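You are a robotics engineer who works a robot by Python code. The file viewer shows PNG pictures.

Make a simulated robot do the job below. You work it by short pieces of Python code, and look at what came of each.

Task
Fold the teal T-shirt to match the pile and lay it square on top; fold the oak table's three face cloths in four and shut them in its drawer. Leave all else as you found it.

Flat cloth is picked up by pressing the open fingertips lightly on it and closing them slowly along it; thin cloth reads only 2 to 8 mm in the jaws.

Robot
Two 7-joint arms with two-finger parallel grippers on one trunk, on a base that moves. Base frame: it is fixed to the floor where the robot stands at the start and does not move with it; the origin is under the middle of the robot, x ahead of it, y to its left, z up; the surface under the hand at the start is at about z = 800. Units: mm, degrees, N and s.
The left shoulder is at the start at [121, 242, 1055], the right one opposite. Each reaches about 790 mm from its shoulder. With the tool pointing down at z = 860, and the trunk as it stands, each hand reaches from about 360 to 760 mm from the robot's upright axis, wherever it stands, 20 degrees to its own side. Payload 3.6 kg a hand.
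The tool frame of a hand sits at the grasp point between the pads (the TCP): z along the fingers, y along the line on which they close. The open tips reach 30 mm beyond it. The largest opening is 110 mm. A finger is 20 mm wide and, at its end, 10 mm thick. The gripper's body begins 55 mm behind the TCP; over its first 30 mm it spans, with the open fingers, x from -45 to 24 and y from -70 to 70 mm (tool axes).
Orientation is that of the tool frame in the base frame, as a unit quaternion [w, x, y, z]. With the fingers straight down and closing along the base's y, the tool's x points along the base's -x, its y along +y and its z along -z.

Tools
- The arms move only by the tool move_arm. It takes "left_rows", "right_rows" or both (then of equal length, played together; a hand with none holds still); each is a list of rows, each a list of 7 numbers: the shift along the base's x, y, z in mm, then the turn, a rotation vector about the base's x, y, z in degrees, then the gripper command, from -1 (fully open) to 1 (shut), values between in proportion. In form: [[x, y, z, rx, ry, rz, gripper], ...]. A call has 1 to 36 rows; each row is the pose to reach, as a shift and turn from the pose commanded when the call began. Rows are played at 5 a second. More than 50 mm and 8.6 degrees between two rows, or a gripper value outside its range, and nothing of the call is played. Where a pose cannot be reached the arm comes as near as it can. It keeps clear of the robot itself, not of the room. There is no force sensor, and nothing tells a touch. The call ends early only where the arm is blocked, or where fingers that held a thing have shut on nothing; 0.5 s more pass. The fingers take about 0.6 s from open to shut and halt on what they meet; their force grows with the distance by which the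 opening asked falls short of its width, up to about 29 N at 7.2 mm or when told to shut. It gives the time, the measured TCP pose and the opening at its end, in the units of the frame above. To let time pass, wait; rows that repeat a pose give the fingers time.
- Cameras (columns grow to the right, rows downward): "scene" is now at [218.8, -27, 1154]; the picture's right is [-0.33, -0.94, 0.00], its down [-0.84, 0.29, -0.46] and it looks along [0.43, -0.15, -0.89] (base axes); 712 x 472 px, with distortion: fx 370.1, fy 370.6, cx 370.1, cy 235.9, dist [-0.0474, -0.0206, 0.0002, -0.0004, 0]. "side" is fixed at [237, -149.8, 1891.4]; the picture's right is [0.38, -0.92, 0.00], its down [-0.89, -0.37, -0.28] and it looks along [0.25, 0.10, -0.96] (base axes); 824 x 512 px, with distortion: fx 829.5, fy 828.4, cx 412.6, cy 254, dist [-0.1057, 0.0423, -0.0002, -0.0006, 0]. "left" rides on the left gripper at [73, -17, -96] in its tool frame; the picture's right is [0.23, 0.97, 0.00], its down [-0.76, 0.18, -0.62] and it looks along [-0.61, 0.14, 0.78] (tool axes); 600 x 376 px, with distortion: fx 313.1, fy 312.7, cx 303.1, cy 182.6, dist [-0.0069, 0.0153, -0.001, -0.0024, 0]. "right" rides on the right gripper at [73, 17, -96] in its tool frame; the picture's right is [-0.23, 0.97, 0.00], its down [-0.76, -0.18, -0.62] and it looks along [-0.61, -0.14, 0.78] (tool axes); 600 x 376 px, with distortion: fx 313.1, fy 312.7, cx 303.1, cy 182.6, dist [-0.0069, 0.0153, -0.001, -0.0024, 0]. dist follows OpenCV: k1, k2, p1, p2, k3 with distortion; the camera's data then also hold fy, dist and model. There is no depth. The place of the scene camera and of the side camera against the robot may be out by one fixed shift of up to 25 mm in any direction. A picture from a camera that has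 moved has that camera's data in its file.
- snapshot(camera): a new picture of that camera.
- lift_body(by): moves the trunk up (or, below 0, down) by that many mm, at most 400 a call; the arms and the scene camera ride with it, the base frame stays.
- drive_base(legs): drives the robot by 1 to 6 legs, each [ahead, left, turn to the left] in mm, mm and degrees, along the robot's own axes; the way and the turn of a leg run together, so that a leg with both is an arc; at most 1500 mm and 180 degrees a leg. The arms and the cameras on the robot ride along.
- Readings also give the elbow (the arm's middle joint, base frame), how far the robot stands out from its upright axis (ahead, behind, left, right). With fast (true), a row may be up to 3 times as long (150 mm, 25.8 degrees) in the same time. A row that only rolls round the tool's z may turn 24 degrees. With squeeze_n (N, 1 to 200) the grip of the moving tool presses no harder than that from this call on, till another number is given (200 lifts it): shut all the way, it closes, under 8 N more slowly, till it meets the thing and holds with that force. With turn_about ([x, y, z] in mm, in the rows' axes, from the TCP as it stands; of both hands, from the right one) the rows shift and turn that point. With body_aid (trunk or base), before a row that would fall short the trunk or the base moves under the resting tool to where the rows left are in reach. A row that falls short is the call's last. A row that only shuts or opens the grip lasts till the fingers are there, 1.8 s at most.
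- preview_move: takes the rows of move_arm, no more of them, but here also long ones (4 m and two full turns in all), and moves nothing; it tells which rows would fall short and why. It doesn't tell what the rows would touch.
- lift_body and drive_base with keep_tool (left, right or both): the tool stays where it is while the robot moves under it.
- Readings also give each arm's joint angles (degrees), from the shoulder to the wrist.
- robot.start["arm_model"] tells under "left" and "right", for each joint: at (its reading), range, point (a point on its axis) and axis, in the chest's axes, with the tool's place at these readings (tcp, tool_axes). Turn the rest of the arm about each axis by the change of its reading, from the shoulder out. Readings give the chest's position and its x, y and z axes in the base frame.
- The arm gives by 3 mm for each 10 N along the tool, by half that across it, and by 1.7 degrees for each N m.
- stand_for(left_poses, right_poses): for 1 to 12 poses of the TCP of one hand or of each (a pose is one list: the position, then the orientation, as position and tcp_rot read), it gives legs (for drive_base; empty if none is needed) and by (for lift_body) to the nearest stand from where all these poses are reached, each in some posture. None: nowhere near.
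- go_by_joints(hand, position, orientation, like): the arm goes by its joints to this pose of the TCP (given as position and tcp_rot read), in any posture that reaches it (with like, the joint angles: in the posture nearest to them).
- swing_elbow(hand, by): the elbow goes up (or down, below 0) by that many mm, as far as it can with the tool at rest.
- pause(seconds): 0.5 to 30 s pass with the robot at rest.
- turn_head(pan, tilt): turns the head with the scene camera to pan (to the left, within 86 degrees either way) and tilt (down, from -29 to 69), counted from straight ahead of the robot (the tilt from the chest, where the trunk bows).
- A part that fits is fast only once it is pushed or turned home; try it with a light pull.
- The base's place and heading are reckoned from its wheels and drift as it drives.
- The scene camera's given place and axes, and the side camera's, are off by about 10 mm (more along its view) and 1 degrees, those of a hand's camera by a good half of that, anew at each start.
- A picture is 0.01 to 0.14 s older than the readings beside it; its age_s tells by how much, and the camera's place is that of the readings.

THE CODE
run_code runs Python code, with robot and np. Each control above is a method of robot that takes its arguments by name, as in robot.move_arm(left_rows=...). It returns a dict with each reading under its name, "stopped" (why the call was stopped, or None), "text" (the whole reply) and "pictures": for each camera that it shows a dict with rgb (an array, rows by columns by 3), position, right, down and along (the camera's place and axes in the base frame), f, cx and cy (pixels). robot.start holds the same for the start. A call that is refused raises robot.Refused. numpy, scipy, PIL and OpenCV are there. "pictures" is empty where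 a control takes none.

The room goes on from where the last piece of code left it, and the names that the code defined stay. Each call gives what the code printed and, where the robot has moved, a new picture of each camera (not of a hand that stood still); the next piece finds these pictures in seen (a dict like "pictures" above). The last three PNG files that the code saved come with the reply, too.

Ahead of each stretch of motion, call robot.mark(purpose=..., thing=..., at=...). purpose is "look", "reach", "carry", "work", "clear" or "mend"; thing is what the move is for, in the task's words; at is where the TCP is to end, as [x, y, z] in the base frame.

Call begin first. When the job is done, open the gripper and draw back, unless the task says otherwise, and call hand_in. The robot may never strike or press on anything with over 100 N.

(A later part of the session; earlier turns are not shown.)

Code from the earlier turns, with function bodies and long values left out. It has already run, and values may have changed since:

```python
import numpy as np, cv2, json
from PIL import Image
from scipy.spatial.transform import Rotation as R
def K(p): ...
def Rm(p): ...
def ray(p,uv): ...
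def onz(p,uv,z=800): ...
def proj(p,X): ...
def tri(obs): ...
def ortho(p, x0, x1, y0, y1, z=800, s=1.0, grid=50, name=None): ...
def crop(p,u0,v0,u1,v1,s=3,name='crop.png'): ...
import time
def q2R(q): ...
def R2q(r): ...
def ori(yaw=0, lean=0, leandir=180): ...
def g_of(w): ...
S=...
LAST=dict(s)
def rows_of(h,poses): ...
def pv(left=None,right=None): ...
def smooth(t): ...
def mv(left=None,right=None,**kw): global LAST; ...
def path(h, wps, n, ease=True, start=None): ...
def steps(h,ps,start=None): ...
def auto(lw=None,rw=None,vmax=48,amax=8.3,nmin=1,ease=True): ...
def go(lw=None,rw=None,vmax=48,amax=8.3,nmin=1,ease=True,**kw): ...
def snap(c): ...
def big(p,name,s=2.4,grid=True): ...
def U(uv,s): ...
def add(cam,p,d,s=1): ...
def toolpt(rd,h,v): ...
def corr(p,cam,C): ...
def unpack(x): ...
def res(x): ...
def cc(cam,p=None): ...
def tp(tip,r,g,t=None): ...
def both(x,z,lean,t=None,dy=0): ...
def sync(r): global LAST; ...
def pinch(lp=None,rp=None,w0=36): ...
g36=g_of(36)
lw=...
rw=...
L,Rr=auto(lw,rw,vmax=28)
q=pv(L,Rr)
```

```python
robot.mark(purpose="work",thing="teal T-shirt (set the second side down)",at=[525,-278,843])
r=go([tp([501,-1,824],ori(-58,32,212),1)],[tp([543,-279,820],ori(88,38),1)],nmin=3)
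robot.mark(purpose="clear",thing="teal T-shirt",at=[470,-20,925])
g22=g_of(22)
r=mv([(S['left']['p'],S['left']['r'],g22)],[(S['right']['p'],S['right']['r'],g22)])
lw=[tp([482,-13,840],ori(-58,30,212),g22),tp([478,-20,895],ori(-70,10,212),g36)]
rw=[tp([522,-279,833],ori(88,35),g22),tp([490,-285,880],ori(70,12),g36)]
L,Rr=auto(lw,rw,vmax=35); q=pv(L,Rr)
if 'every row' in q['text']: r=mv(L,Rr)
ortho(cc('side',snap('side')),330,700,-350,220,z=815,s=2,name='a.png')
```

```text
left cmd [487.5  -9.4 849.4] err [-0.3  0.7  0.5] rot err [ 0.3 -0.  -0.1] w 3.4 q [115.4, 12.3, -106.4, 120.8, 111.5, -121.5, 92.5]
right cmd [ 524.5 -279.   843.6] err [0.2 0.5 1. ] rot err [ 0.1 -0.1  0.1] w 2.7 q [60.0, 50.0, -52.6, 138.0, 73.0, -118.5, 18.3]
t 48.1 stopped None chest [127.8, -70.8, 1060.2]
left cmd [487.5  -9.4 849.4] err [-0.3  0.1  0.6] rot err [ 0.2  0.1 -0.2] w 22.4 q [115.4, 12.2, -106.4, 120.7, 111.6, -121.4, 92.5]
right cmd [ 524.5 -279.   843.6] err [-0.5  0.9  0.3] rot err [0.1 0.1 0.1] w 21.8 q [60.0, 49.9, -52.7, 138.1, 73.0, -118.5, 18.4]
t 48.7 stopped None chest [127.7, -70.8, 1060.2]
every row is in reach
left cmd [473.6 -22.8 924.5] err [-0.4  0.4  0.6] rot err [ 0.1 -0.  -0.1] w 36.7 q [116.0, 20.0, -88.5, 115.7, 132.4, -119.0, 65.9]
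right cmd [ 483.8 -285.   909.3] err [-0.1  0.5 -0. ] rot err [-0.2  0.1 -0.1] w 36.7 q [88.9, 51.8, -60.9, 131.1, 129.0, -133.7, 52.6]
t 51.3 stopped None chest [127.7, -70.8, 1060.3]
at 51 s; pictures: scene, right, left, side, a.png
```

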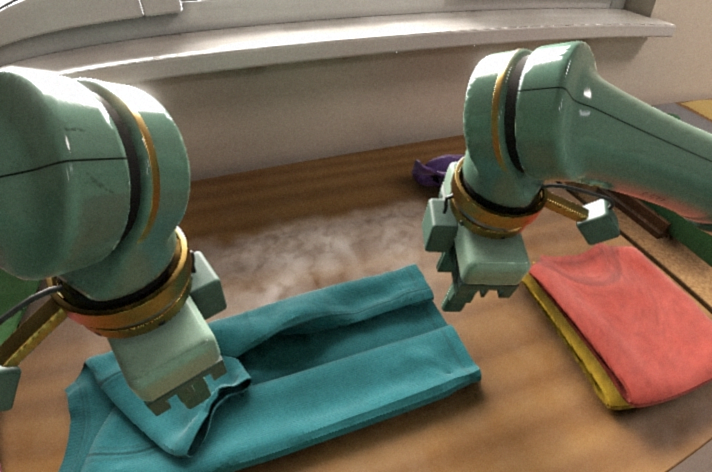

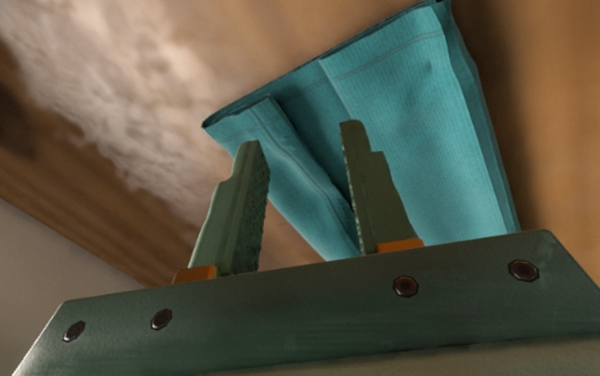

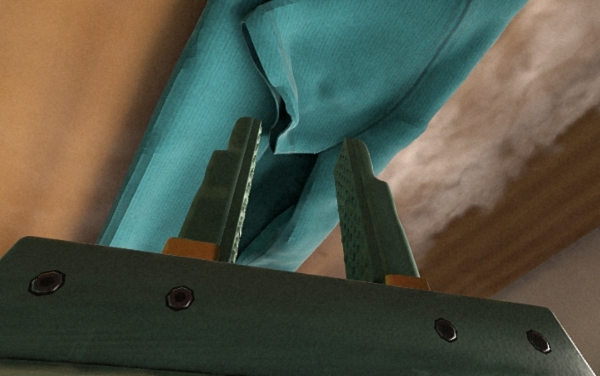

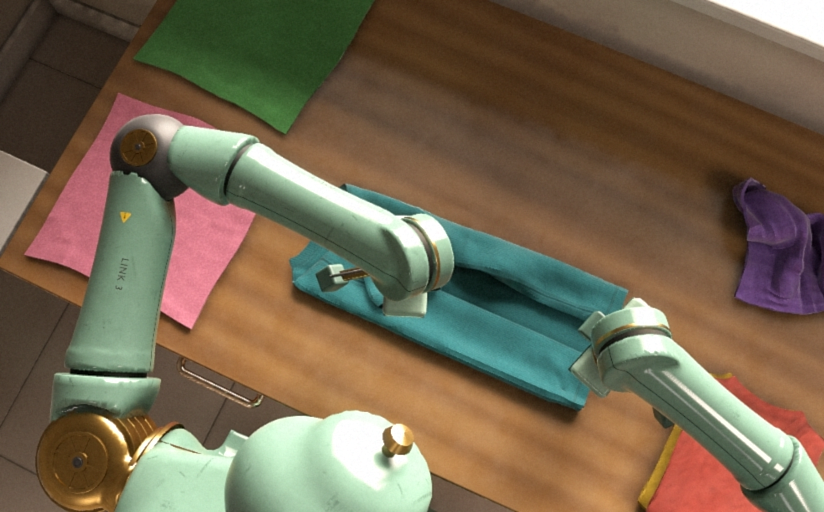

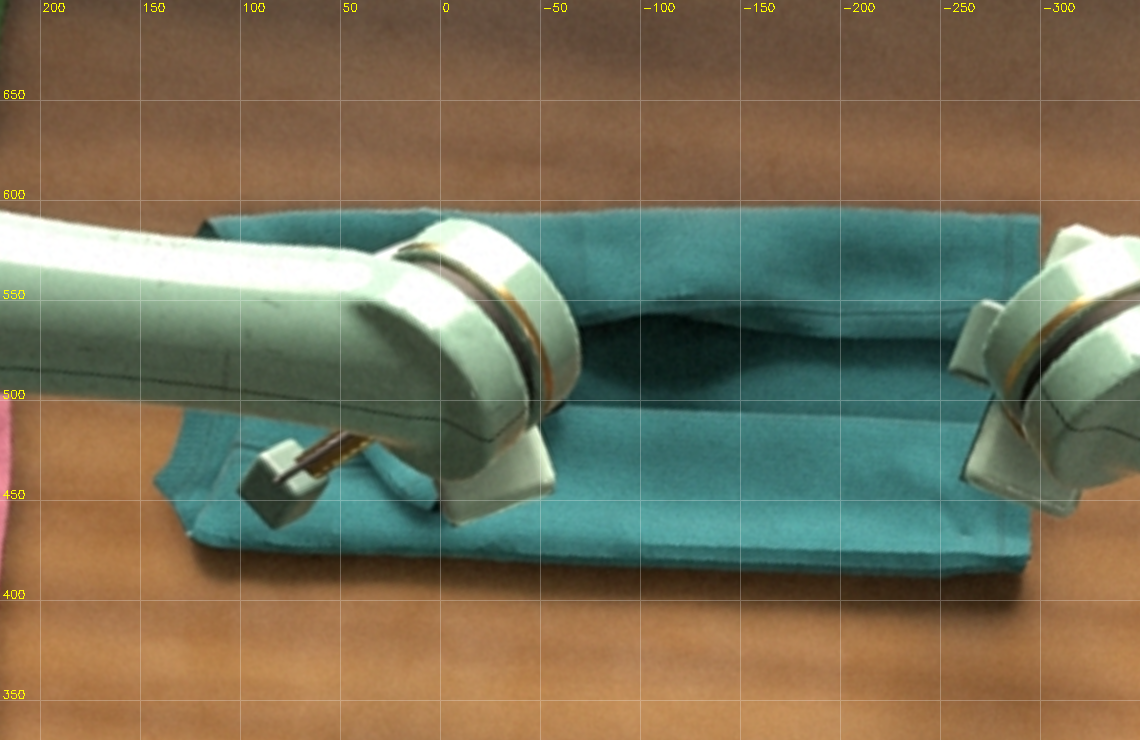

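```python
P4=dict(seen)
def basepose(): return np.array(LAST['robot x, y, heading'],float)
def tobase(b,ps):
    # poses as they would be relative to the robot if it stood at b, put into the present stand
    c=basepose(); Rz=R.from_euler('z',c[2]-b[2],degrees=True)
    return [(Rz.apply(np.array(w[0],float)-[b[0],b[1],0])+[c[0],c[1],0],Rz*w[1],w[2]) for w in ps]
def pv_at(b,l=None,r=None): return pv(tobase(b,l) if l else None,tobase(b,r) if r else None)
def leg_to(b):
    c=basepose(); th=np.radians(b[2]-c[2]); d=R.from_euler('z',-c[2],degrees=True).apply([b[0]-c[0],b[1]-c[1],0])[:2]
    V=np.eye(2) if abs(th)<1e-4 else np.array([[np.sin(th),-(1-np.cos(th))],[1-np.cos(th),np.sin(th)]])/th
    v=np.linalg.solve(V,d); return [float(v[0]),float(v[1]),float(b[2]-c[2])]
def o2(yaw,side,fwd,yaw0=0):
    # side: lean toward +x; fwd: lean toward +y
    return R.from_euler('z',yaw0,degrees=True)*R.from_euler('x',-fwd,degrees=True)*R.from_euler('y',side,degrees=True)*ori(yaw)
def hemfold(sp=6):
    out=[]
    for y,z,f in ((-279,850,0),(-279,806,0),(-240,900,8),(-90,980,15),(40,920,22),(95,835,25)):
        dx=(y+279)*0.02
        out.append((tp([567+dx,y,z+4],o2(-180,sp,f),1),tp([440+dx,y+4,z],o2(0,-sp,f),1)))
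    return [list(x) for x in zip(*out)]
print(LAST['left_elbow'],LAST['right_elbow'])
for b in ([23,-73,0],[30,0,-25],[30,60,-35],[30,90,-40],[40,120,-50]):
    l,rr=hemfold(); print('==',b,leg_to(b)); pv_at(b,l,rr)
```

```text
[446.0, 250.0, 1105.9] [351.9, -542.0, 1003.9]
== [23, -73, 0] [0.10026177400301325, 0.29991265738303896, -0.1]
left hand would fall short: row 1, 2, 3 (row 1: joint 2 at its end (1 is at the shoulder); short by 45.0 mm and 18.0 degrees; another posture of the arm reaches the last pose; with body_aid the robot looks for a place from which the rows are in reach)
right hand would fall short: row 6 (row 6: joint 2 at its end (1 is at the shoulder); short by 100.0 mm and 3.0 degrees; no clear posture reaches the last pose from here; it does with the base 0.0 mm ahead and 100.0 to the left and the trunk moved by -150.0; with body_aid the robot looks for a place from which the rows are in reach)
== [30, 0, -25] [-8.940850270894916, 73.69486326371144, -25.1]
right hand would fall short: row 5, 6 (row 5: joint 2 at its end (1 is at the shoulder); short by 85.0 mm and 4.0 degrees; no clear posture reaches the last pose from here; it does with the base 0.0 mm ahead and 200.0 to the left and the trunk moved by 150.0; with body_aid the robot looks for a place from which the rows are in reach)
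== [30, 60, -35] [-33.72476560968333, 131.33865207873836, -35.1]
right hand would fall short: row 5, 6 (row 5: joint 2 at its end (1 is at the shoulder); short by 93.0 mm and 4.0 degrees; no clear posture reaches the last pose from here; it does with the base 0.0 mm ahead and 200.0 to the left and the trunk moved by 150.0; with body_aid the robot looks for a place from which the rows are in reach)
== [30, 90, -40] [-50.059473079800256, 159.1513750413448, -40.1]
right hand would fall short: row 5, 6 (row 5: joint 2 at its end (1 is at the shoulder); short by 99.0 mm and 5.0 degrees; no clear posture reaches the last pose from here; it does with the base 0.0 mm ahead and 200.0 to the left and the trunk moved by 150.0; with body_aid the robot looks for a place from which the rows are in reach)
== [40, 120, -50] [-68.18665912196835, 188.41932268989478, -50.1]
right hand would fall short: row 5, 6 (row 5: joint 2 at its end (1 is at the shoulder); short by 141.0 mm and 7.0 degrees; no clear posture reaches the last pose from here; it does with the base -141.0 mm ahead and 141.0 to the left and the trunk moved by 150.0; with body_aid the robot looks for a place from which the rows are in reach)
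at 51 s; pictures: scene, side
```

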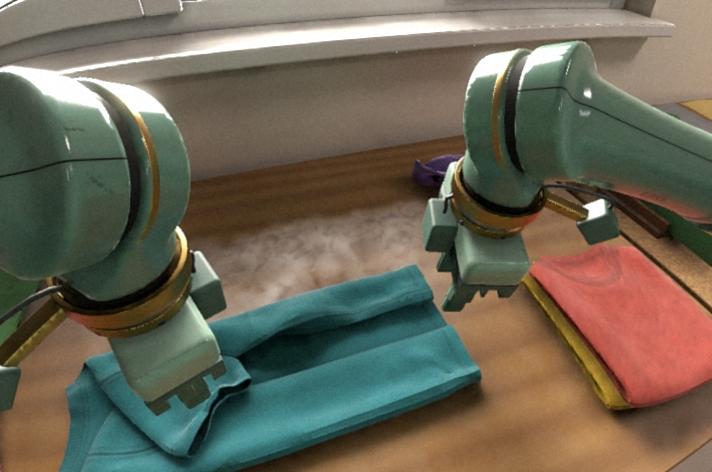

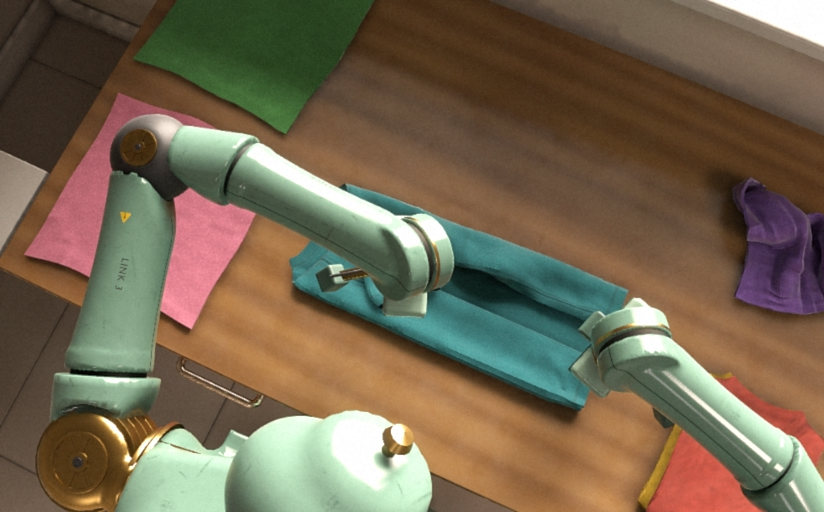

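```python
def pvq(b,l=None,r=None):
    kw={}
    if l: kw['left_rows']=rows_of('left',tobase(b,l) if b is not None else l)
    if r: kw['right_rows']=rows_of('right',tobase(b,r) if b is not None else r)
    try: t=robot.preview_move(**kw)['text']
    except robot.Refused as e: t='REFUSED '+str(e)
    import re
    return 'OK' if 'every row' in t else ' | '.join(re.sub(r'; (the last pose|no clear|another|with body).*','',x).replace('hand would fall short','') for x in t.split('\n'))
t0=time.time()
for b in ([30,130,-20],[30,180,-30],[60,200,-40],[80,220,-50],[80,160,-30],[20,220,-40],[80,100,-15]):
    l,rr=hemfold(4); print(b,pvq(b,l,rr),round(time.time()-t0))
```

```text
[30, 130, -20] left : row 1, 2, 3 (row 1: joint 2 at its end (1 is at the shoulder); short by 89.0 mm and 25.0 degrees 0
[30, 180, -30] left : row 1, 2, 3 (row 1: joint 2 at its end (1 is at the shoulder); short by 77.0 mm and 20.0 degrees | right : row 6 (row 6: joint 2 at its end (1 is at the shoulder); short by 27.0 mm and 1.0 degrees 1
[60, 200, -40] left : row 1, 2, 3 (row 1: joint 2 at its end (1 is at the shoulder); short by 37.0 mm and 10.0 degrees | right : row 6 (row 6: joint 2 at its end (1 is at the shoulder); short by 82.0 mm and 2.0 degrees 1
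[80, 220, -50] left : row 1, 2 (row 1: the arm is stretched; short by 4.0 mm and 1.0 degrees | right : row 5, 6 (row 5: joint 2 at its end (1 is at the shoulder); short by 23.0 mm and 1.0 degrees 2
[80, 160, -30] left : row 1, 2, 3 (row 1: joint 2 at its end (1 is at the shoulder); short by 43.0 mm and 13.0 degrees | right : row 6 (row 6: joint 2 at its end (1 is at the shoulder); short by 35.0 mm and 1.0 degrees 2
[20, 220, -40] left : row 1, 2, 3 (row 1: the arm is stretched; short by 69.0 mm and 16.0 degrees | right : row 6 (row 6: joint 2 at its end (1 is at the shoulder); short by 88.0 mm and 3.0 degrees 3
[80, 100, -15] left : row 1, 2, 3 (row 1: joint 2 at its end (1 is at the shoulder); short by 80.0 mm and 24.0 degrees 3
at 51 s; pictures: scene, side
```

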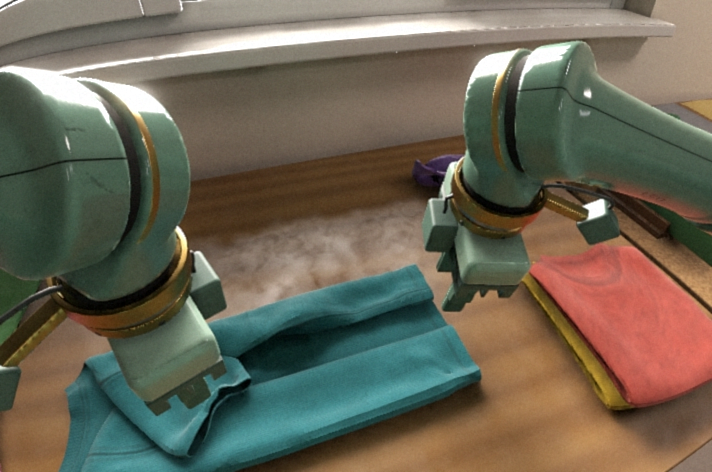

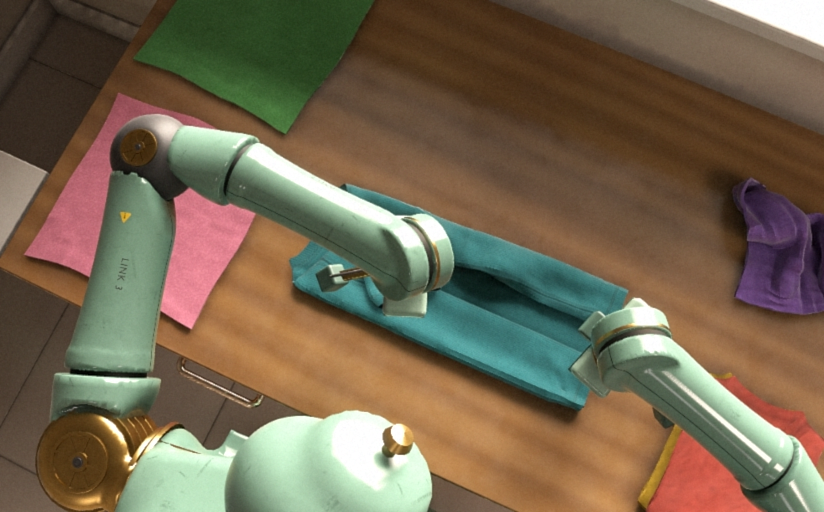

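```python
AM=robot.start['arm_model']
def rod(a,t):
    Kx=np.array([[0,-a[2],a[1]],[a[2],0,-a[0]],[-a[1],a[0],0]]); return np.eye(3)+np.sin(t)*Kx+(1-np.cos(t))*Kx@Kx
MD={}
for h in AM:
    m=AM[h]; ax=np.array(m['axis']); ax/=np.linalg.norm(ax,axis=1,keepdims=True)
    MD[h]=dict(at=np.array(m['at']),rg=np.array(m['range']),pt=np.array(m['point']),ax=ax,tcp=np.array(m['tcp']),R=R.from_matrix(np.array(m['tool_axes']).T).as_matrix())
def fk(h,q):
    m=MD[h]; Rr=np.eye(3); t=np.zeros(3); A=[];Pn=[]
    for i in range(7):
        A.append(Rr@m['ax'][i]); Pn.append(Rr@m['pt'][i]+t)
        Ri=rod(m['ax'][i],np.radians(q[i]-m['at'][i])); t=Rr@(m['pt'][i]-Ri@m['pt'][i])+t; Rr=Rr@Ri
    return Rr@m['tcp']+t,Rr@m['R'],np.array(A),np.array(Pn)
def chest_at(b=None,rd=None):
    rd=rd or LAST; c=np.array(rd['robot x, y, heading']); o=np.array(rd['chest position'],float); A=np.array(rd['chest axes']).T
    if b is None: return o,A
    Rz=R.from_euler('z',b[2]-c[2],degrees=True).as_matrix()
    return Rz@(o-[c[0],c[1],0])+[b[0],b[1],0],Rz@A
def ik(h,p,r,q0,ch,it=40,mg=3):
    o,A=ch; pt=A.T@(np.array(p)-o); Rt=A.T@r.as_matrix(); q=np.array(q0,float); lo,hi=MD[h]['rg'][:,0]+mg,MD[h]['rg'][:,1]-mg
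    lo=lo.copy(); lo[3]=15
    for k in range(it):
        x,Rx,ax,pn=fk(h,q); e=np.r_[pt-x,200*R.from_matrix(Rt@Rx.T).as_rotvec()]
        if np.linalg.norm(e)<.5: break
        J=np.r_[np.cross(ax,x-pn).T,200*ax.T]; free=np.ones(7)
        for _ in range(3):
            Jf=J*free; dq=np.degrees(Jf.T@np.linalg.solve(Jf@Jf.T+100*np.eye(6),e))
            bad=((q<=lo+1e-6)&(dq<0))|((q>=hi-1e-6)&(dq>0))
            if not bad.any(): break
            free[bad]=0
        dq*=min(1,20/np.abs(dq).max()); q=np.clip(q+dq,lo,hi)
    return q,np.linalg.norm(e),(pn@A.T+o)
for h in MD:
    o,A=chest_at(); x,Rx,ax,pn=fk(h,LAST[h+'_joint angles']); print(h,A@x+o,LAST[h+'_position'],(pn@A.T+o).round(0).tolist())
def reach_err(b,l=None,r=None):
    ch=chest_at(b); out=[]
    for h,ps in(('left',l),('right',r)):
        if not ps: continue
        q=LAST[h+'_joint angles']; es=[]
        for w in ps:
            q,e,pn=ik(h,w[0],w[1],q,ch); es.append(e)
        out.append(max(es))
    return out
def hemfold(sp=4,fe=12):
    out=[]
    for y,z,f in ((-279,850,0),(-279,806,0),(-240,900,3),(-90,980,fe*.6),(40,920,fe*.8),(95,835,fe)):
        dx=(y+279)*0.02
        out.append((tp([567+dx,y,z+4],o2(-180,sp,f),1),tp([440+dx,y+4,z],o2(0,-sp,f),1)))
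    return [list(x) for x in zip(*out)]
l,rr=hemfold(4,12); best=[]
t0=time.time()
for hd in (0,-15,-30,-45):
  for x in (-20,30,80):
    for y in (-120,-60,0,60,120,180):
        e=reach_err([x,y,hd],[l[1],l[5]],[rr[1],rr[5]]); best.append((round(max(e)),x,y,hd,np.round(e)))
best.sort(key=lambda a:a[0]); print(time.time()-t0)
for b in best[:14]: print(b)
```

```text
left [472.912 -22.464 926.019] [473.2, -22.4, 925.1] [[147.0, 103.0, 1055.0], [147.0, 171.0, 1055.0], [234.0, 203.0, 1070.0], [446.0, 250.0, 1106.0], [465.0, 155.0, 1112.0], [444.0, -40.0, 1113.0], [453.0, -35.0, 1059.0]]
right [ 483.21  -284.268  910.18 ] [483.7, -284.5, 909.3] [[146.0, -244.0, 1055.0], [146.0, -312.0, 1055.0], [201.0, -386.0, 1038.0], [353.0, -542.0, 1004.0], [401.0, -464.0, 1034.0], [444.0, -283.0, 1096.0], [455.0, -284.0, 1042.0]]
1.1324450969696045
(30, 80, 120, -30, array([12., 30.]))
(55, 30, 120, -30, array([31., 55.]))
(59, 80, 180, -30, array([59.,  0.]))
(64, 80, 180, -45, array([ 0., 64.]))
(67, 30, 180, -30, array([67.,  0.]))
(69, 80, 0, -15, array([ 1., 69.]))
(70, 80, 60, -15, array([70.,  2.]))
(72, 30, 60, -15, array([72.,  4.]))
(74, 30, 0, -15, array([14., 74.]))
(76, 30, 180, -45, array([11., 76.]))
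(78, -20, 60, -15, array([78., 22.]))
(81, -20, 180, -30, array([81., 18.]))
(82, 80, -60, 0, array([82., 30.]))
(88, -20, 120, -30, array([44., 88.]))
at 51 s; pictures: none, as the robot has not moved
```

```python
def hp(y,z,f,sp=4):
    dx=(y+279)*0.02
    return (tp([567+dx,y,z+4],o2(-180,sp,f),1),tp([440+dx,y+4,z],o2(0,-sp,f),1))
A1=[list(x) for x in zip(*[hp(-279,850,0),hp(-279,806,0),hp(-245,890,4),hp(-165,950,10)])]
A2=[list(x) for x in zip(*[hp(-15,950,10),hp(55,900,16),hp(95,835,22),hp(112,815,7),hp(80,1050,0)])]
for hd in (0,-10,-20,-30):
    for x in (30,70):
        s1=[y for y in range(-240,200,20) if max(reach_err([x,y,hd],*A1))<2]
        s2=[y for y in range(-100,340,20) if max(reach_err([x,y,hd],*A2))<2]
        print(hd,x,s1,s2)
```

```text
0 30 [-240, -220, -200, -180, -160, -140] []
0 70 [-240, -220, -200, -180, -160, -140] []
-10 30 [-240, -220, -200, -180, -160, -140, -120, -100, -80, -60] [220]
-10 70 [-240, -220, -200, -180, -160, -140, -120, -100, -80, -60, -40] []
-20 30 [-160, -140, -120, -100, -80, -60, -40, -20, 0] [280, 300]
-20 70 [-180, -160, -140, -120, -100, -80, -60, -40, -20, 0, 20] [300, 320]
-30 30 [-100, -80, -60, -40, -20, 0, 20, 40, 60, 80] []
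-30 70 [-120, -100, -80, -60, -40, -20, 0, 20, 40, 60, 80, 100] []
at 51 s; pictures: none, as the robot has not moved
```

```python
def rng(v):
    return (min(v),max(v)) if v else None
poses=[(-279,806,0),(-165,950,8),(-15,950,8),(95,835,15),(112,815,7)]
for swap in (0,1):
  for hd in ((0,-15,-30,-45) if not swap else (0,15,30)):
    for x in (0,60):
        line=[]
        for y,z,f in poses:
            dx=(y+279)*0.02
            if not swap: l=tp([567+dx,y,z],o2(-180,4,f),1); rr=tp([440+dx,y,z],o2(0,-4,f),1)
            else: rr=tp([567+dx,y,z],o2(180,4,f),1); l=tp([440+dx,y,z],o2(0,-4,f),1)
            line.append(rng([yy for yy in range(-600,600,30) if max(reach_err([x,yy,hd],[l],[rr]))<2]))
        print(swap,hd,x,line)
```

```text
0 0 0 [(-450, -180), (-300, -30), (-150, 120), (-30, 270), (-30, 240)]
0 0 60 [(-450, -120), (-300, 0), (-150, 150), (-30, 300), (-30, 270)]
0 -15 0 [(-330, -60), (-210, 90), (-60, 240), (90, 390), (90, 360)]
0 -15 60 [(-360, -30), (-210, 120), (-60, 270), (90, 420), (60, 390)]
0 -30 0 [(-240, 60), (-90, 180), (60, 330), (210, 480), (180, 450)]
0 -30 60 [(-240, 90), (-120, 210), (30, 360), (180, 510), (180, 510)]
0 -45 0 [(-90, 120), (60, 270), (210, 420), (330, 570), (330, 540)]
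0 -45 60 [(-150, 180), (0, 300), (150, 450), (270, 570), (270, 570)]
1 0 0 [(-390, -120), (-240, 30), (-90, 180), (60, 330), (30, 300)]
1 0 60 [(-390, -120), (-270, 30), (-120, 180), (0, 330), (0, 300)]
1 15 0 [(-510, -210), (-360, -60), (-210, 60), (-60, 210), (-90, 210)]
1 15 60 [(-540, -210), (-390, -60), (-240, 90), (-120, 210), (-120, 210)]
1 30 0 [(-600, -330), (-450, -180), (-300, -30), (-180, 90), (-180, 90)]
1 30 60 [(-600, -300), (-480, -150), (-330, 0), (-210, 120), (-210, 120)]
at 51 s; pictures: none, as the robot has not moved
```

```python
A1=[list(x) for x in zip(*[hp(-279,850,0),hp(-279,806,0),hp(-245,890,4),hp(-170,945,8)])]
A2=[list(x) for x in zip(*[hp(0,945,8),hp(60,895,14),hp(95,835,18),hp(112,815,7),hp(90,900,0)])]
for b1,b2 in (([50,-150,0],[50,20,0]),([50,-65,-15],[50,115,-15]),([50,-30,-20],[50,150,-20])):
    print(b1,pvq(b1,*A1)); print(b2,pvq(b2,*A2))
for z in (900,950,1000,1050):
    for y in (100,50,0,-50):
        l,rr=hp(y,z,0); print(z,y,np.round(reach_err([50,115,-15],[l],[rr])),end='; ')
    print()
```

```text
[50, -150, 0] OK
[50, 20, 0] OK
[50, -65, -15] OK
[50, 115, -15] OK
[50, -30, -20] OK
[50, 150, -20] OK
900 100 [0. 0.]; 900 50 [0. 0.]; 900 0 [0. 0.]; 900 -50 [0. 0.]; 
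950 100 [0. 0.]; 950 50 [0. 0.]; 950 0 [0. 0.]; 950 -50 [0. 0.]; 
1000 100 [0. 0.]; 1000 50 [0. 0.]; 1000 0 [0. 0.]; 1000 -50 [0. 0.]; 
1050 100 [29.  0.]; 1050 50 [26.  0.]; 1050 0 [15.  0.]; 1050 -50 [4. 0.];
at 51 s; pictures: scene, side
```

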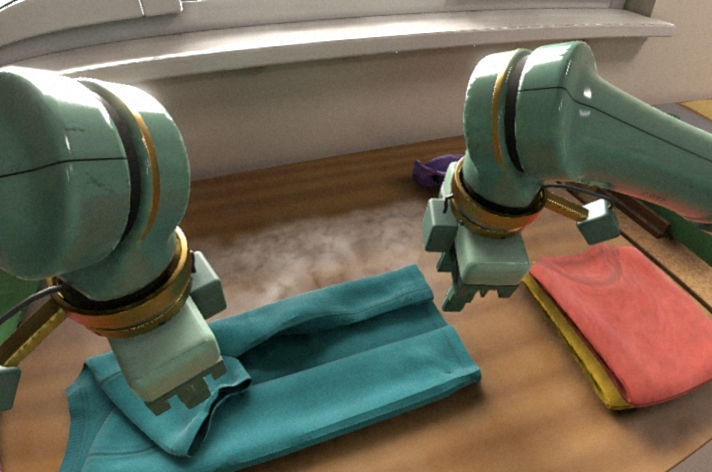

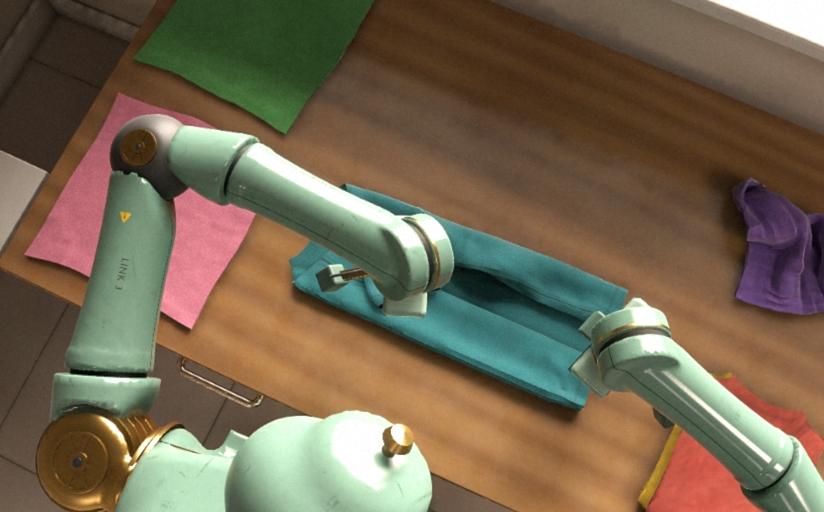

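```python
b1=[45,-105,-8]; b2=[45,65,-8]
print(pvq(b1,*A1),pvq(b2,*A2))
robot.mark(purpose="reach",thing="teal T-shirt (hem)",at=[567,-279,880])
r=robot.drive_base(legs=[leg_to(b1)]); sync(r)
g40=g_of(40)
lw=[tp([545,-170,885],ori(-135),g40),tp([566,-281,850],o2(-181,4,0),g40)]
rw=[tp([445,-330,875],ori(25,5),g40),tp([440,-277,846],o2(-2,-4,0),g40)]
L,Rr=auto(lw,rw); q=pv(L,Rr)
if 'every row' in q['text']: r=mv(L,Rr)
```

```text
OK OK
base [43.6, -100.7, -8.4] L [497.0, -117.9, 924.9] R [470.7, -379.3, 908.8] chest [148.5, -117.2, 1060.1] stopped None
every row is in reach
left cmd [ 568.1 -281.   879.9] err [-0.5  0.  -0. ] rot err [ 0.1  0.4 -0.2] w 39.8 q [94.1, -13.6, -65.3, 57.9, 120.3, -136.9, -54.7]
right cmd [ 437.9 -277.   875.9] err [-0.5  0.8  0.6] rot err [-0.2 -0.   0. ] w 39.4 q [101.8, 36.8, -82.7, 130.8, 125.8, -117.7, 126.6]
t 56.3 stopped None chest [148.3, -116.5, 1060.1]
at 56 s; pictures: scene, right, left, side
```

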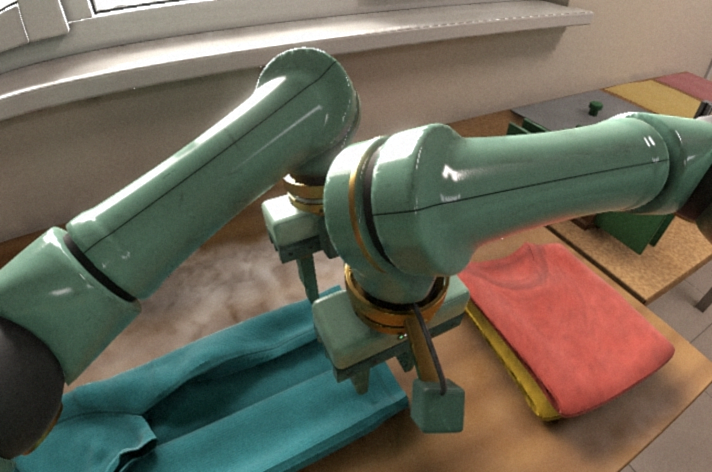

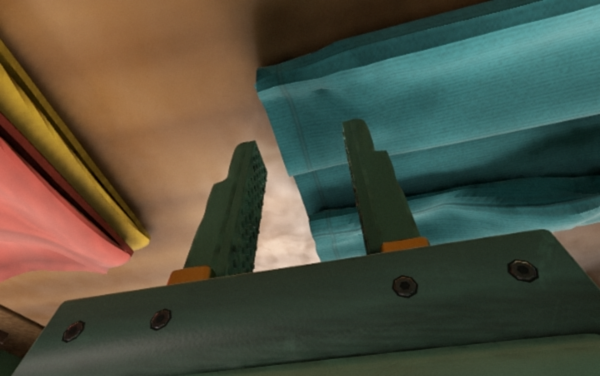

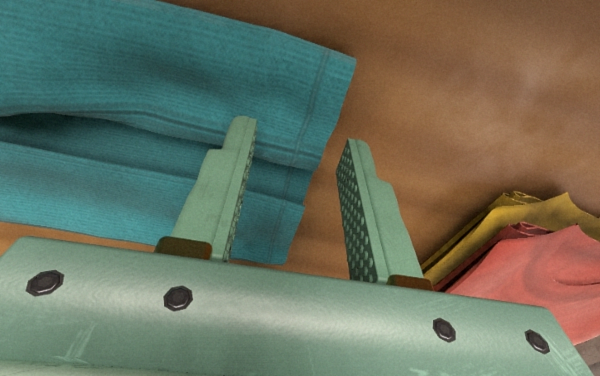

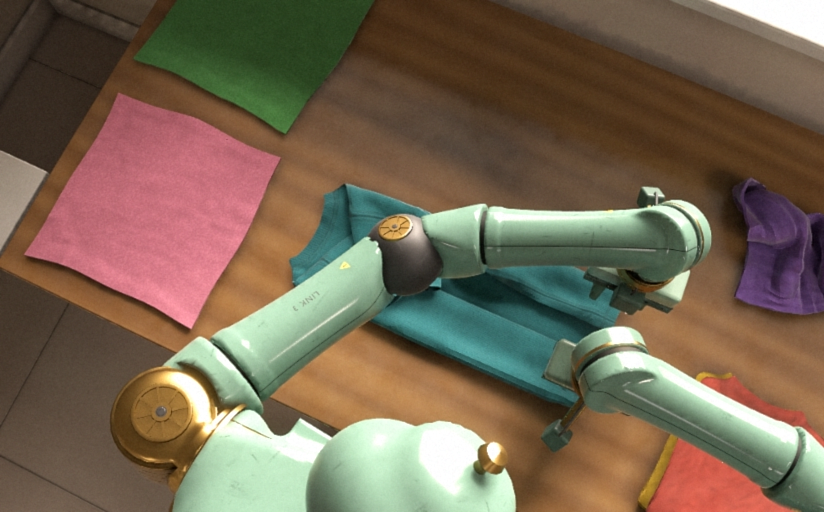

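```python
P5=dict(seen); print(LAST['left_elbow'],LAST['right_elbow'])
a=ortho(cc('left'),400,620,-380,-200,z=813,s=3)
b=ortho(cc('right'),400,620,-380,-200,z=813,s=3)
Image.fromarray((255*(np.hstack([a,b])/255.)**.7).astype(np.uint8)).save('a.png')
ortho(cc('side'),330,700,-350,220,z=815,s=2,name='b.png')
crop(seen['scene'],490,50,712,200,5,'c.png')
```

```text
[476.9, -19.8, 1002.9] [371.9, -559.0, 1037.0]
at 56 s; pictures: a.png, b.png, c.png
```

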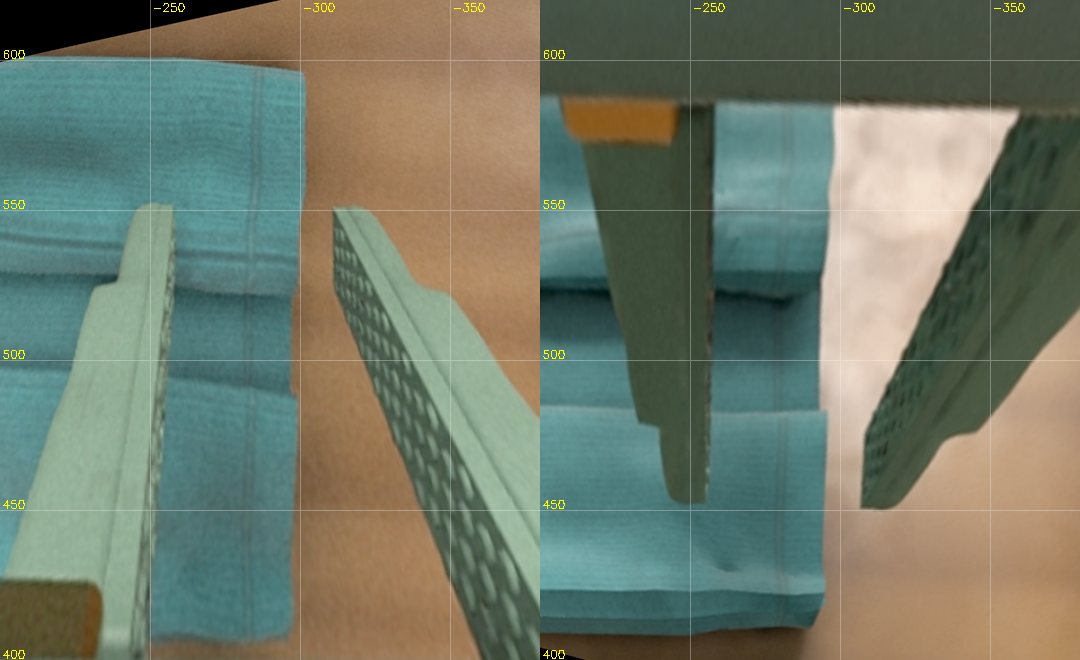

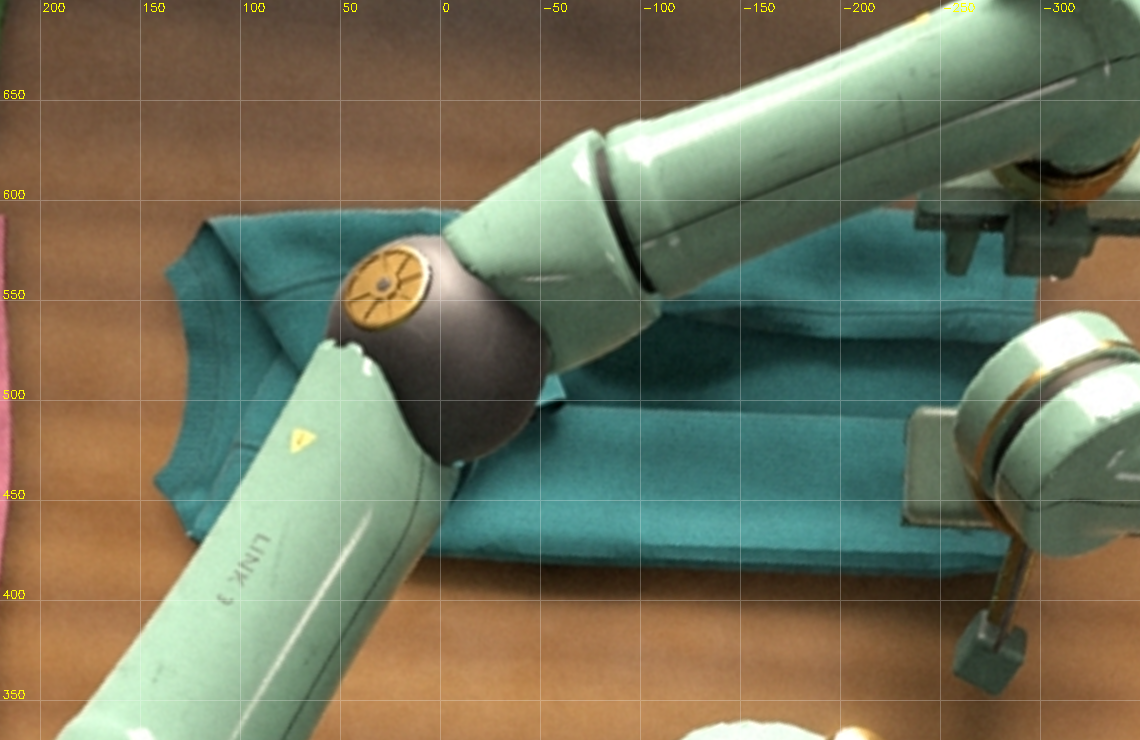

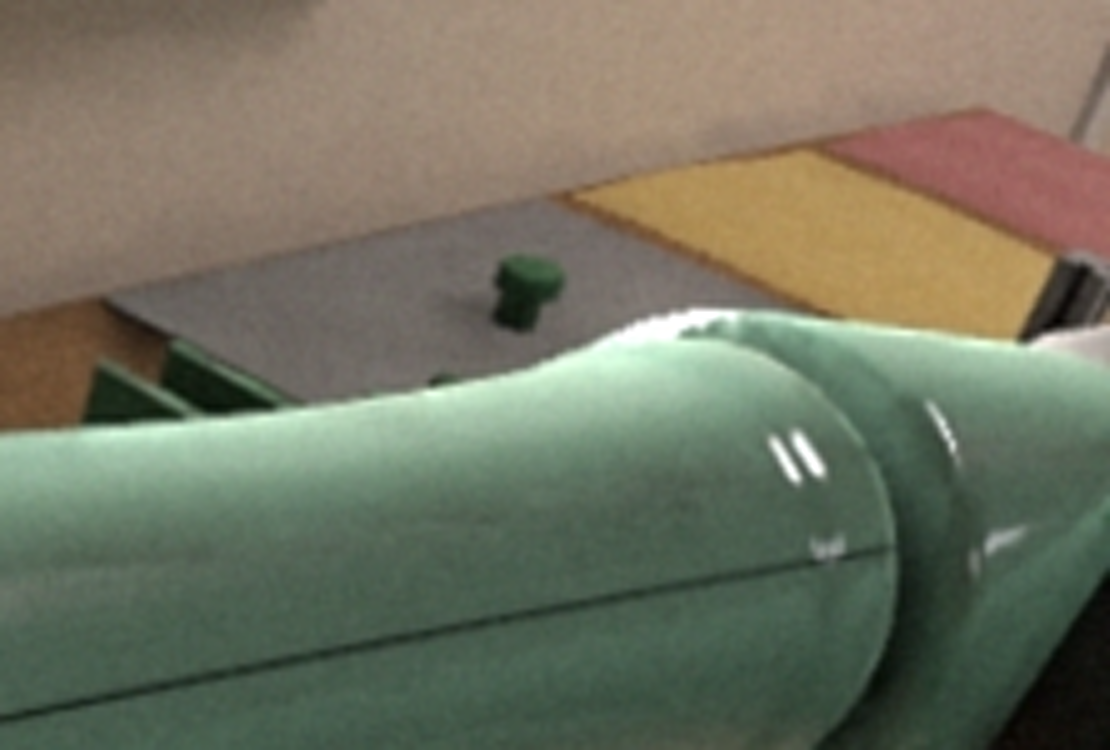

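```python
robot.mark(purpose="reach",thing="teal T-shirt (hem)",at=[566,-283,836])
oL=o2(-181,4,-3.5); oR=o2(-2,-4,-3.5)
r=go([tp([566,-283,822],oL,g40,.55),tp([566,-283,806.5],oL,g40,1)],[tp([440,-277.5,817],oR,g40,.55),tp([440,-277.5,800.5],oR,g40,1)],nmin=4)
def ez(h): return LAST[h+'_position'][2]-S[h]['p'][2]
def pinch(lp=None,rp=None,w0=36,step=7):
    ws=list(np.arange(w0-step,9,-step))+[0]
    f=lambda h:[(S[h]['p']+[0,0,0.01*(i%2)],S[h]['r'],g_of(w)) for i,w in enumerate(ws)]
    return mv(f('left') if lp else None,f('right') if rp else None)
print(ez('left'),ez('right'))
if 1.2<ez('left')<6 and 1.2<ez('right')<6: r=pinch(1,1,40)
```

```text
left cmd [ 568.1 -284.8  836.4] err [-0.5  0.4  1.5] rot err [-0.1  0.1 -0. ] w 39.8 q [90.3, -16.5, -66.9, 52.7, 113.1, -134.1, -59.3]
right cmd [ 437.9 -279.3  830.4] err [-0.   1.   2.6] rot err [ 0.1 -0.1  0.2] w 39.4 q [92.0, 39.7, -81.7, 131.1, 114.5, -112.9, 120.6]
t 57.7 stopped None chest [147.6, -116.9, 1060.5]
1.5288982334302545 2.6288982334302773
left cmd [ 568.1 -284.8  836.4] err [-0.4  0.1  2.1] rot err [ 0.2 -0.2 -0.2] w 6.8 q [90.5, -16.7, -67.1, 52.5, 113.1, -134.3, -59.2]
right cmd [ 437.9 -279.3  830.4] err [-0.6  1.1  3.5] rot err [ 0.5 -0.1  0.2] w 6.5 q [90.7, 39.9, -80.2, 131.3, 114.8, -113.8, 120.7]
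t 64.4 stopped None chest [147.4, -116.6, 1060.3]
at 64 s; pictures: scene, right, left, side
```

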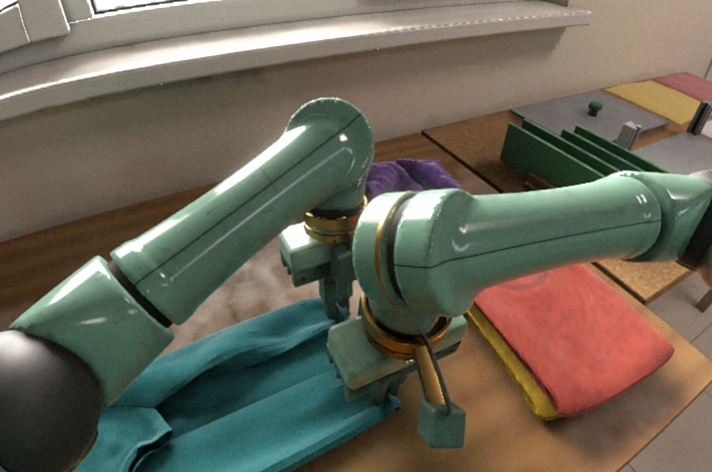

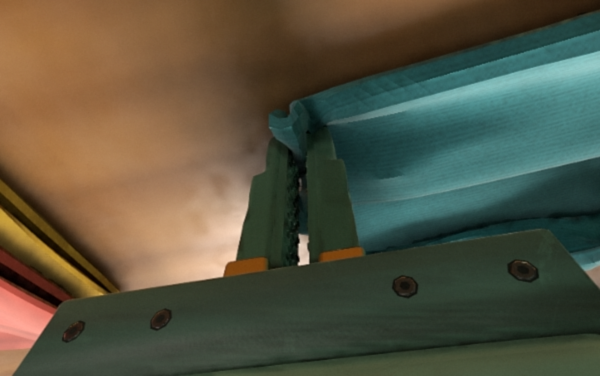

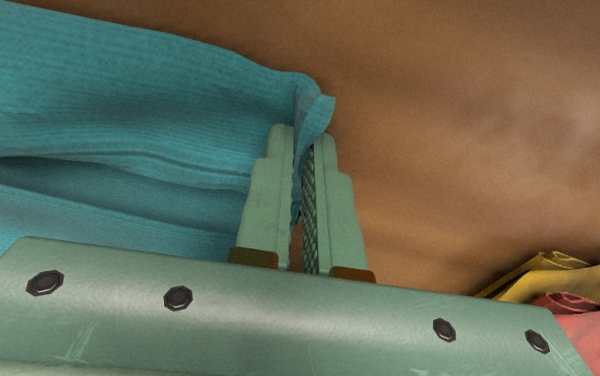

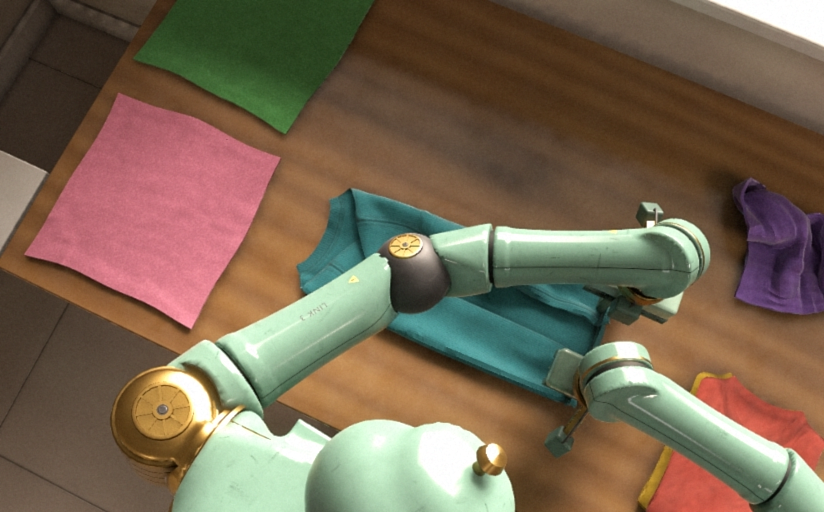

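```python
def hp(y,z,f,sp=4,t=None):
    u=(y+280)/357.
    return (tp([566+6*u,y-3-1.5*u,z+3],o2(-181-2*u,sp,f),1,t),tp([440+6*u,y+2.5+2*u,z-3],o2(-2-2*u,-sp,f),1,t))
def zz(lst): return [list(x) for x in zip(*lst)]
L,Rr=auto(*zz([hp(-274,835,-2),hp(-240,895,3),hp(-172,945,8)]),vmax=32); print(len(L)); q=pvq(None,L,Rr); print(q)
print(pvq([45,68,-8.4],*zz([hp(-2,945,8),hp(50,900,16),hp(77,842,24)])))
if q=='OK':
    robot.mark(purpose="work",thing="teal T-shirt (fold the hem up to the shoulders)",at=[572,85,870])
    r=mv(L,Rr)
    c=basepose(); r=robot.drive_base(legs=[leg_to([c[0]+3,c[1]+170,c[2]])]); sync(r)
```

```text
8
OK
OK
left cmd [ 569.9 -171.3  977.6] err [0.5 0.6 0.1] rot err [ 0.   0.2 -0.2] w 6.1 q [102.6, 11.2, -63.6, 86.3, 142.3, -138.2, -46.2]
right cmd [ 439.7 -164.7  971.6] err [0.3 0.8 0.8] rot err [-0.1  0.2 -0.1] w 6.1 q [125.3, 10.0, -86.7, 112.2, 147.4, -120.4, 137.6]
t 66.5 stopped None chest [148.7, -116.9, 1059.1]
base [52.0, 69.3, -8.4] L [572.4, -1.3, 977.3] R [442.2, 5.4, 972.1] chest [150.8, 52.6, 1059.1] stopped None
at 68 s; pictures: scene, right, left, side
```

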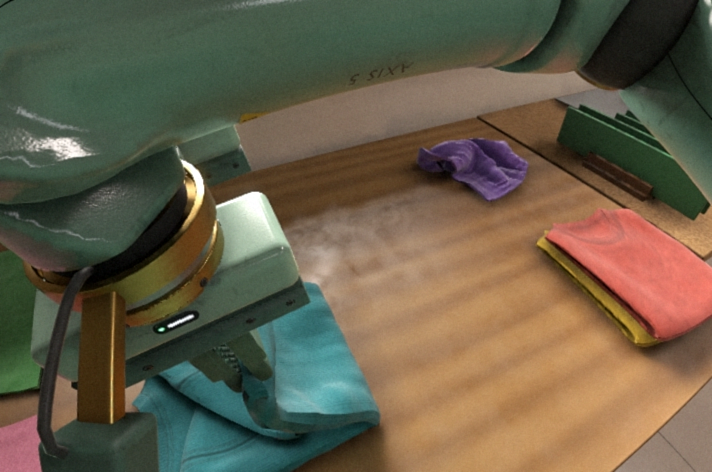

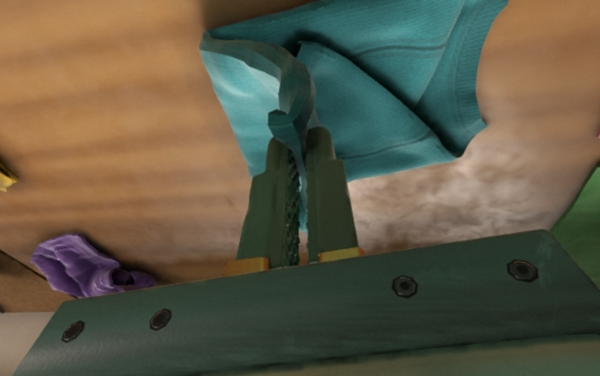

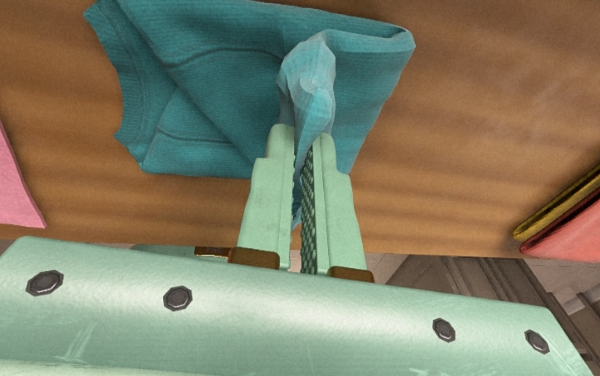

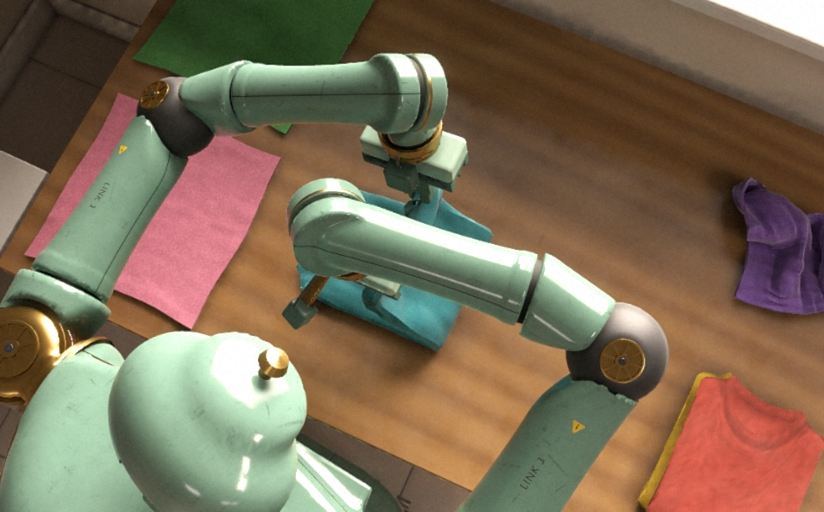

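```python
P6=dict(seen)
a=ortho(cc('left'),390,630,-140,170,z=813,s=2.2)
b=ortho(cc('right'),390,630,-140,170,z=813,s=2.2)
Image.fromarray((255*(np.hstack([a,b])/255.)**.8).astype(np.uint8)).save('a.png')
ortho(cc('side'),390,630,-140,170,z=813,s=2.2,name='b.png')
```

```text
at 68 s; pictures: a.png, b.png
```

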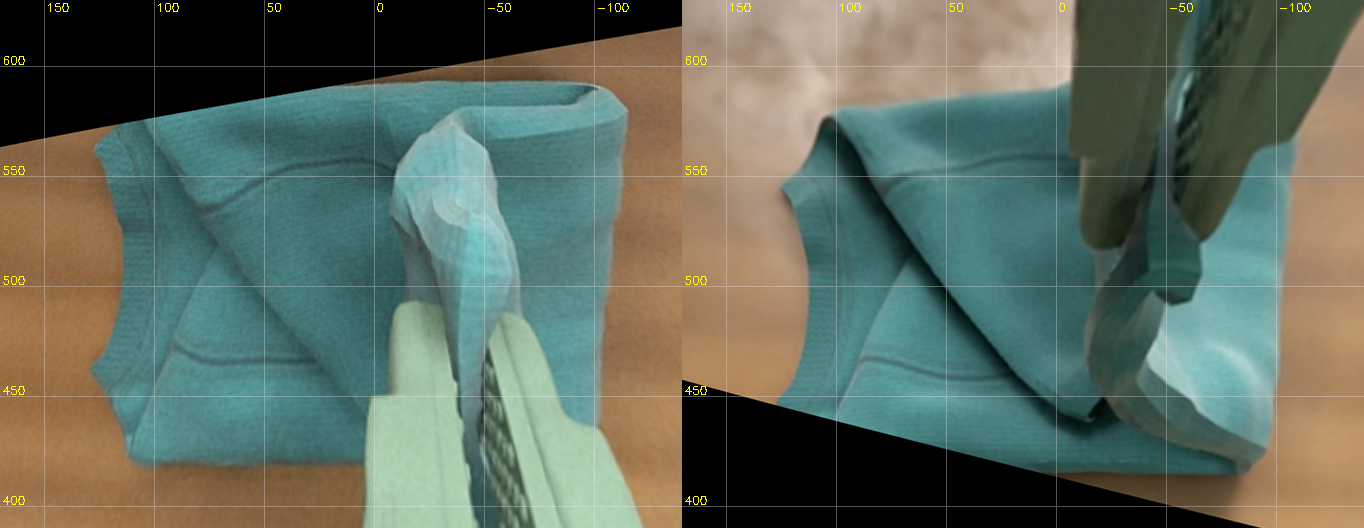

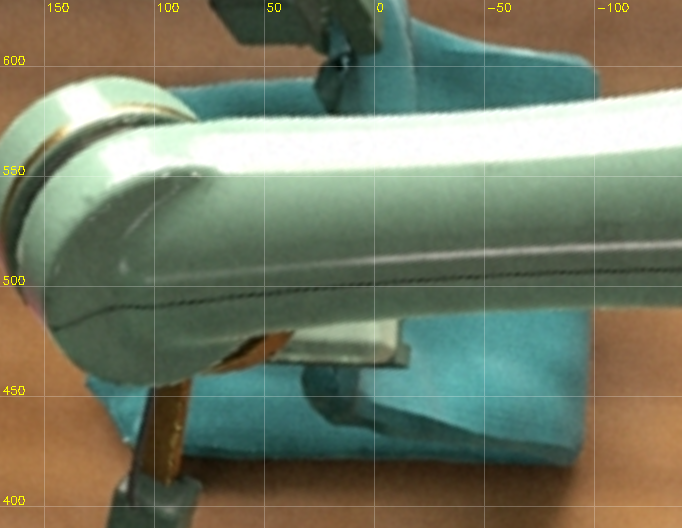

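```python
def hq(y,z,f,sp=4): return (tp([568,y-3,z+3],o2(-183,sp,f),1),tp([441,y+3,z-3],o2(-3,-sp,f),1))
L,Rr=auto(*zz([hq(45,910,15),hq(70,868,22),hq(77,838,26)]),vmax=28); q=pvq(None,L,Rr); print(len(L),q)
if q=='OK':
    robot.mark(purpose="work",thing="teal T-shirt (fold the hem up to the shoulders)",at=list(L[-1][0]))
    r=mv(L,Rr)
```

```text
7 OK
left cmd [570.1  87.1 867.9] err [ 0.2 -0.2  0.6] rot err [ 0.1  0.2 -0.1] w 5.1 q [66.7, 27.0, -39.5, 108.5, 121.1, -128.2, -67.8]
right cmd [438.9  93.1 861.9] err [-0.1 -0.1 -0.1] rot err [ 0.3 -0.1 -0.2] w 5.4 q [120.0, -18.9, -103.7, 89.8, 144.3, -121.7, 141.1]
t 70.2 stopped None chest [150.7, 52.3, 1059.2]
at 70 s; pictures: scene, right, left, side
```

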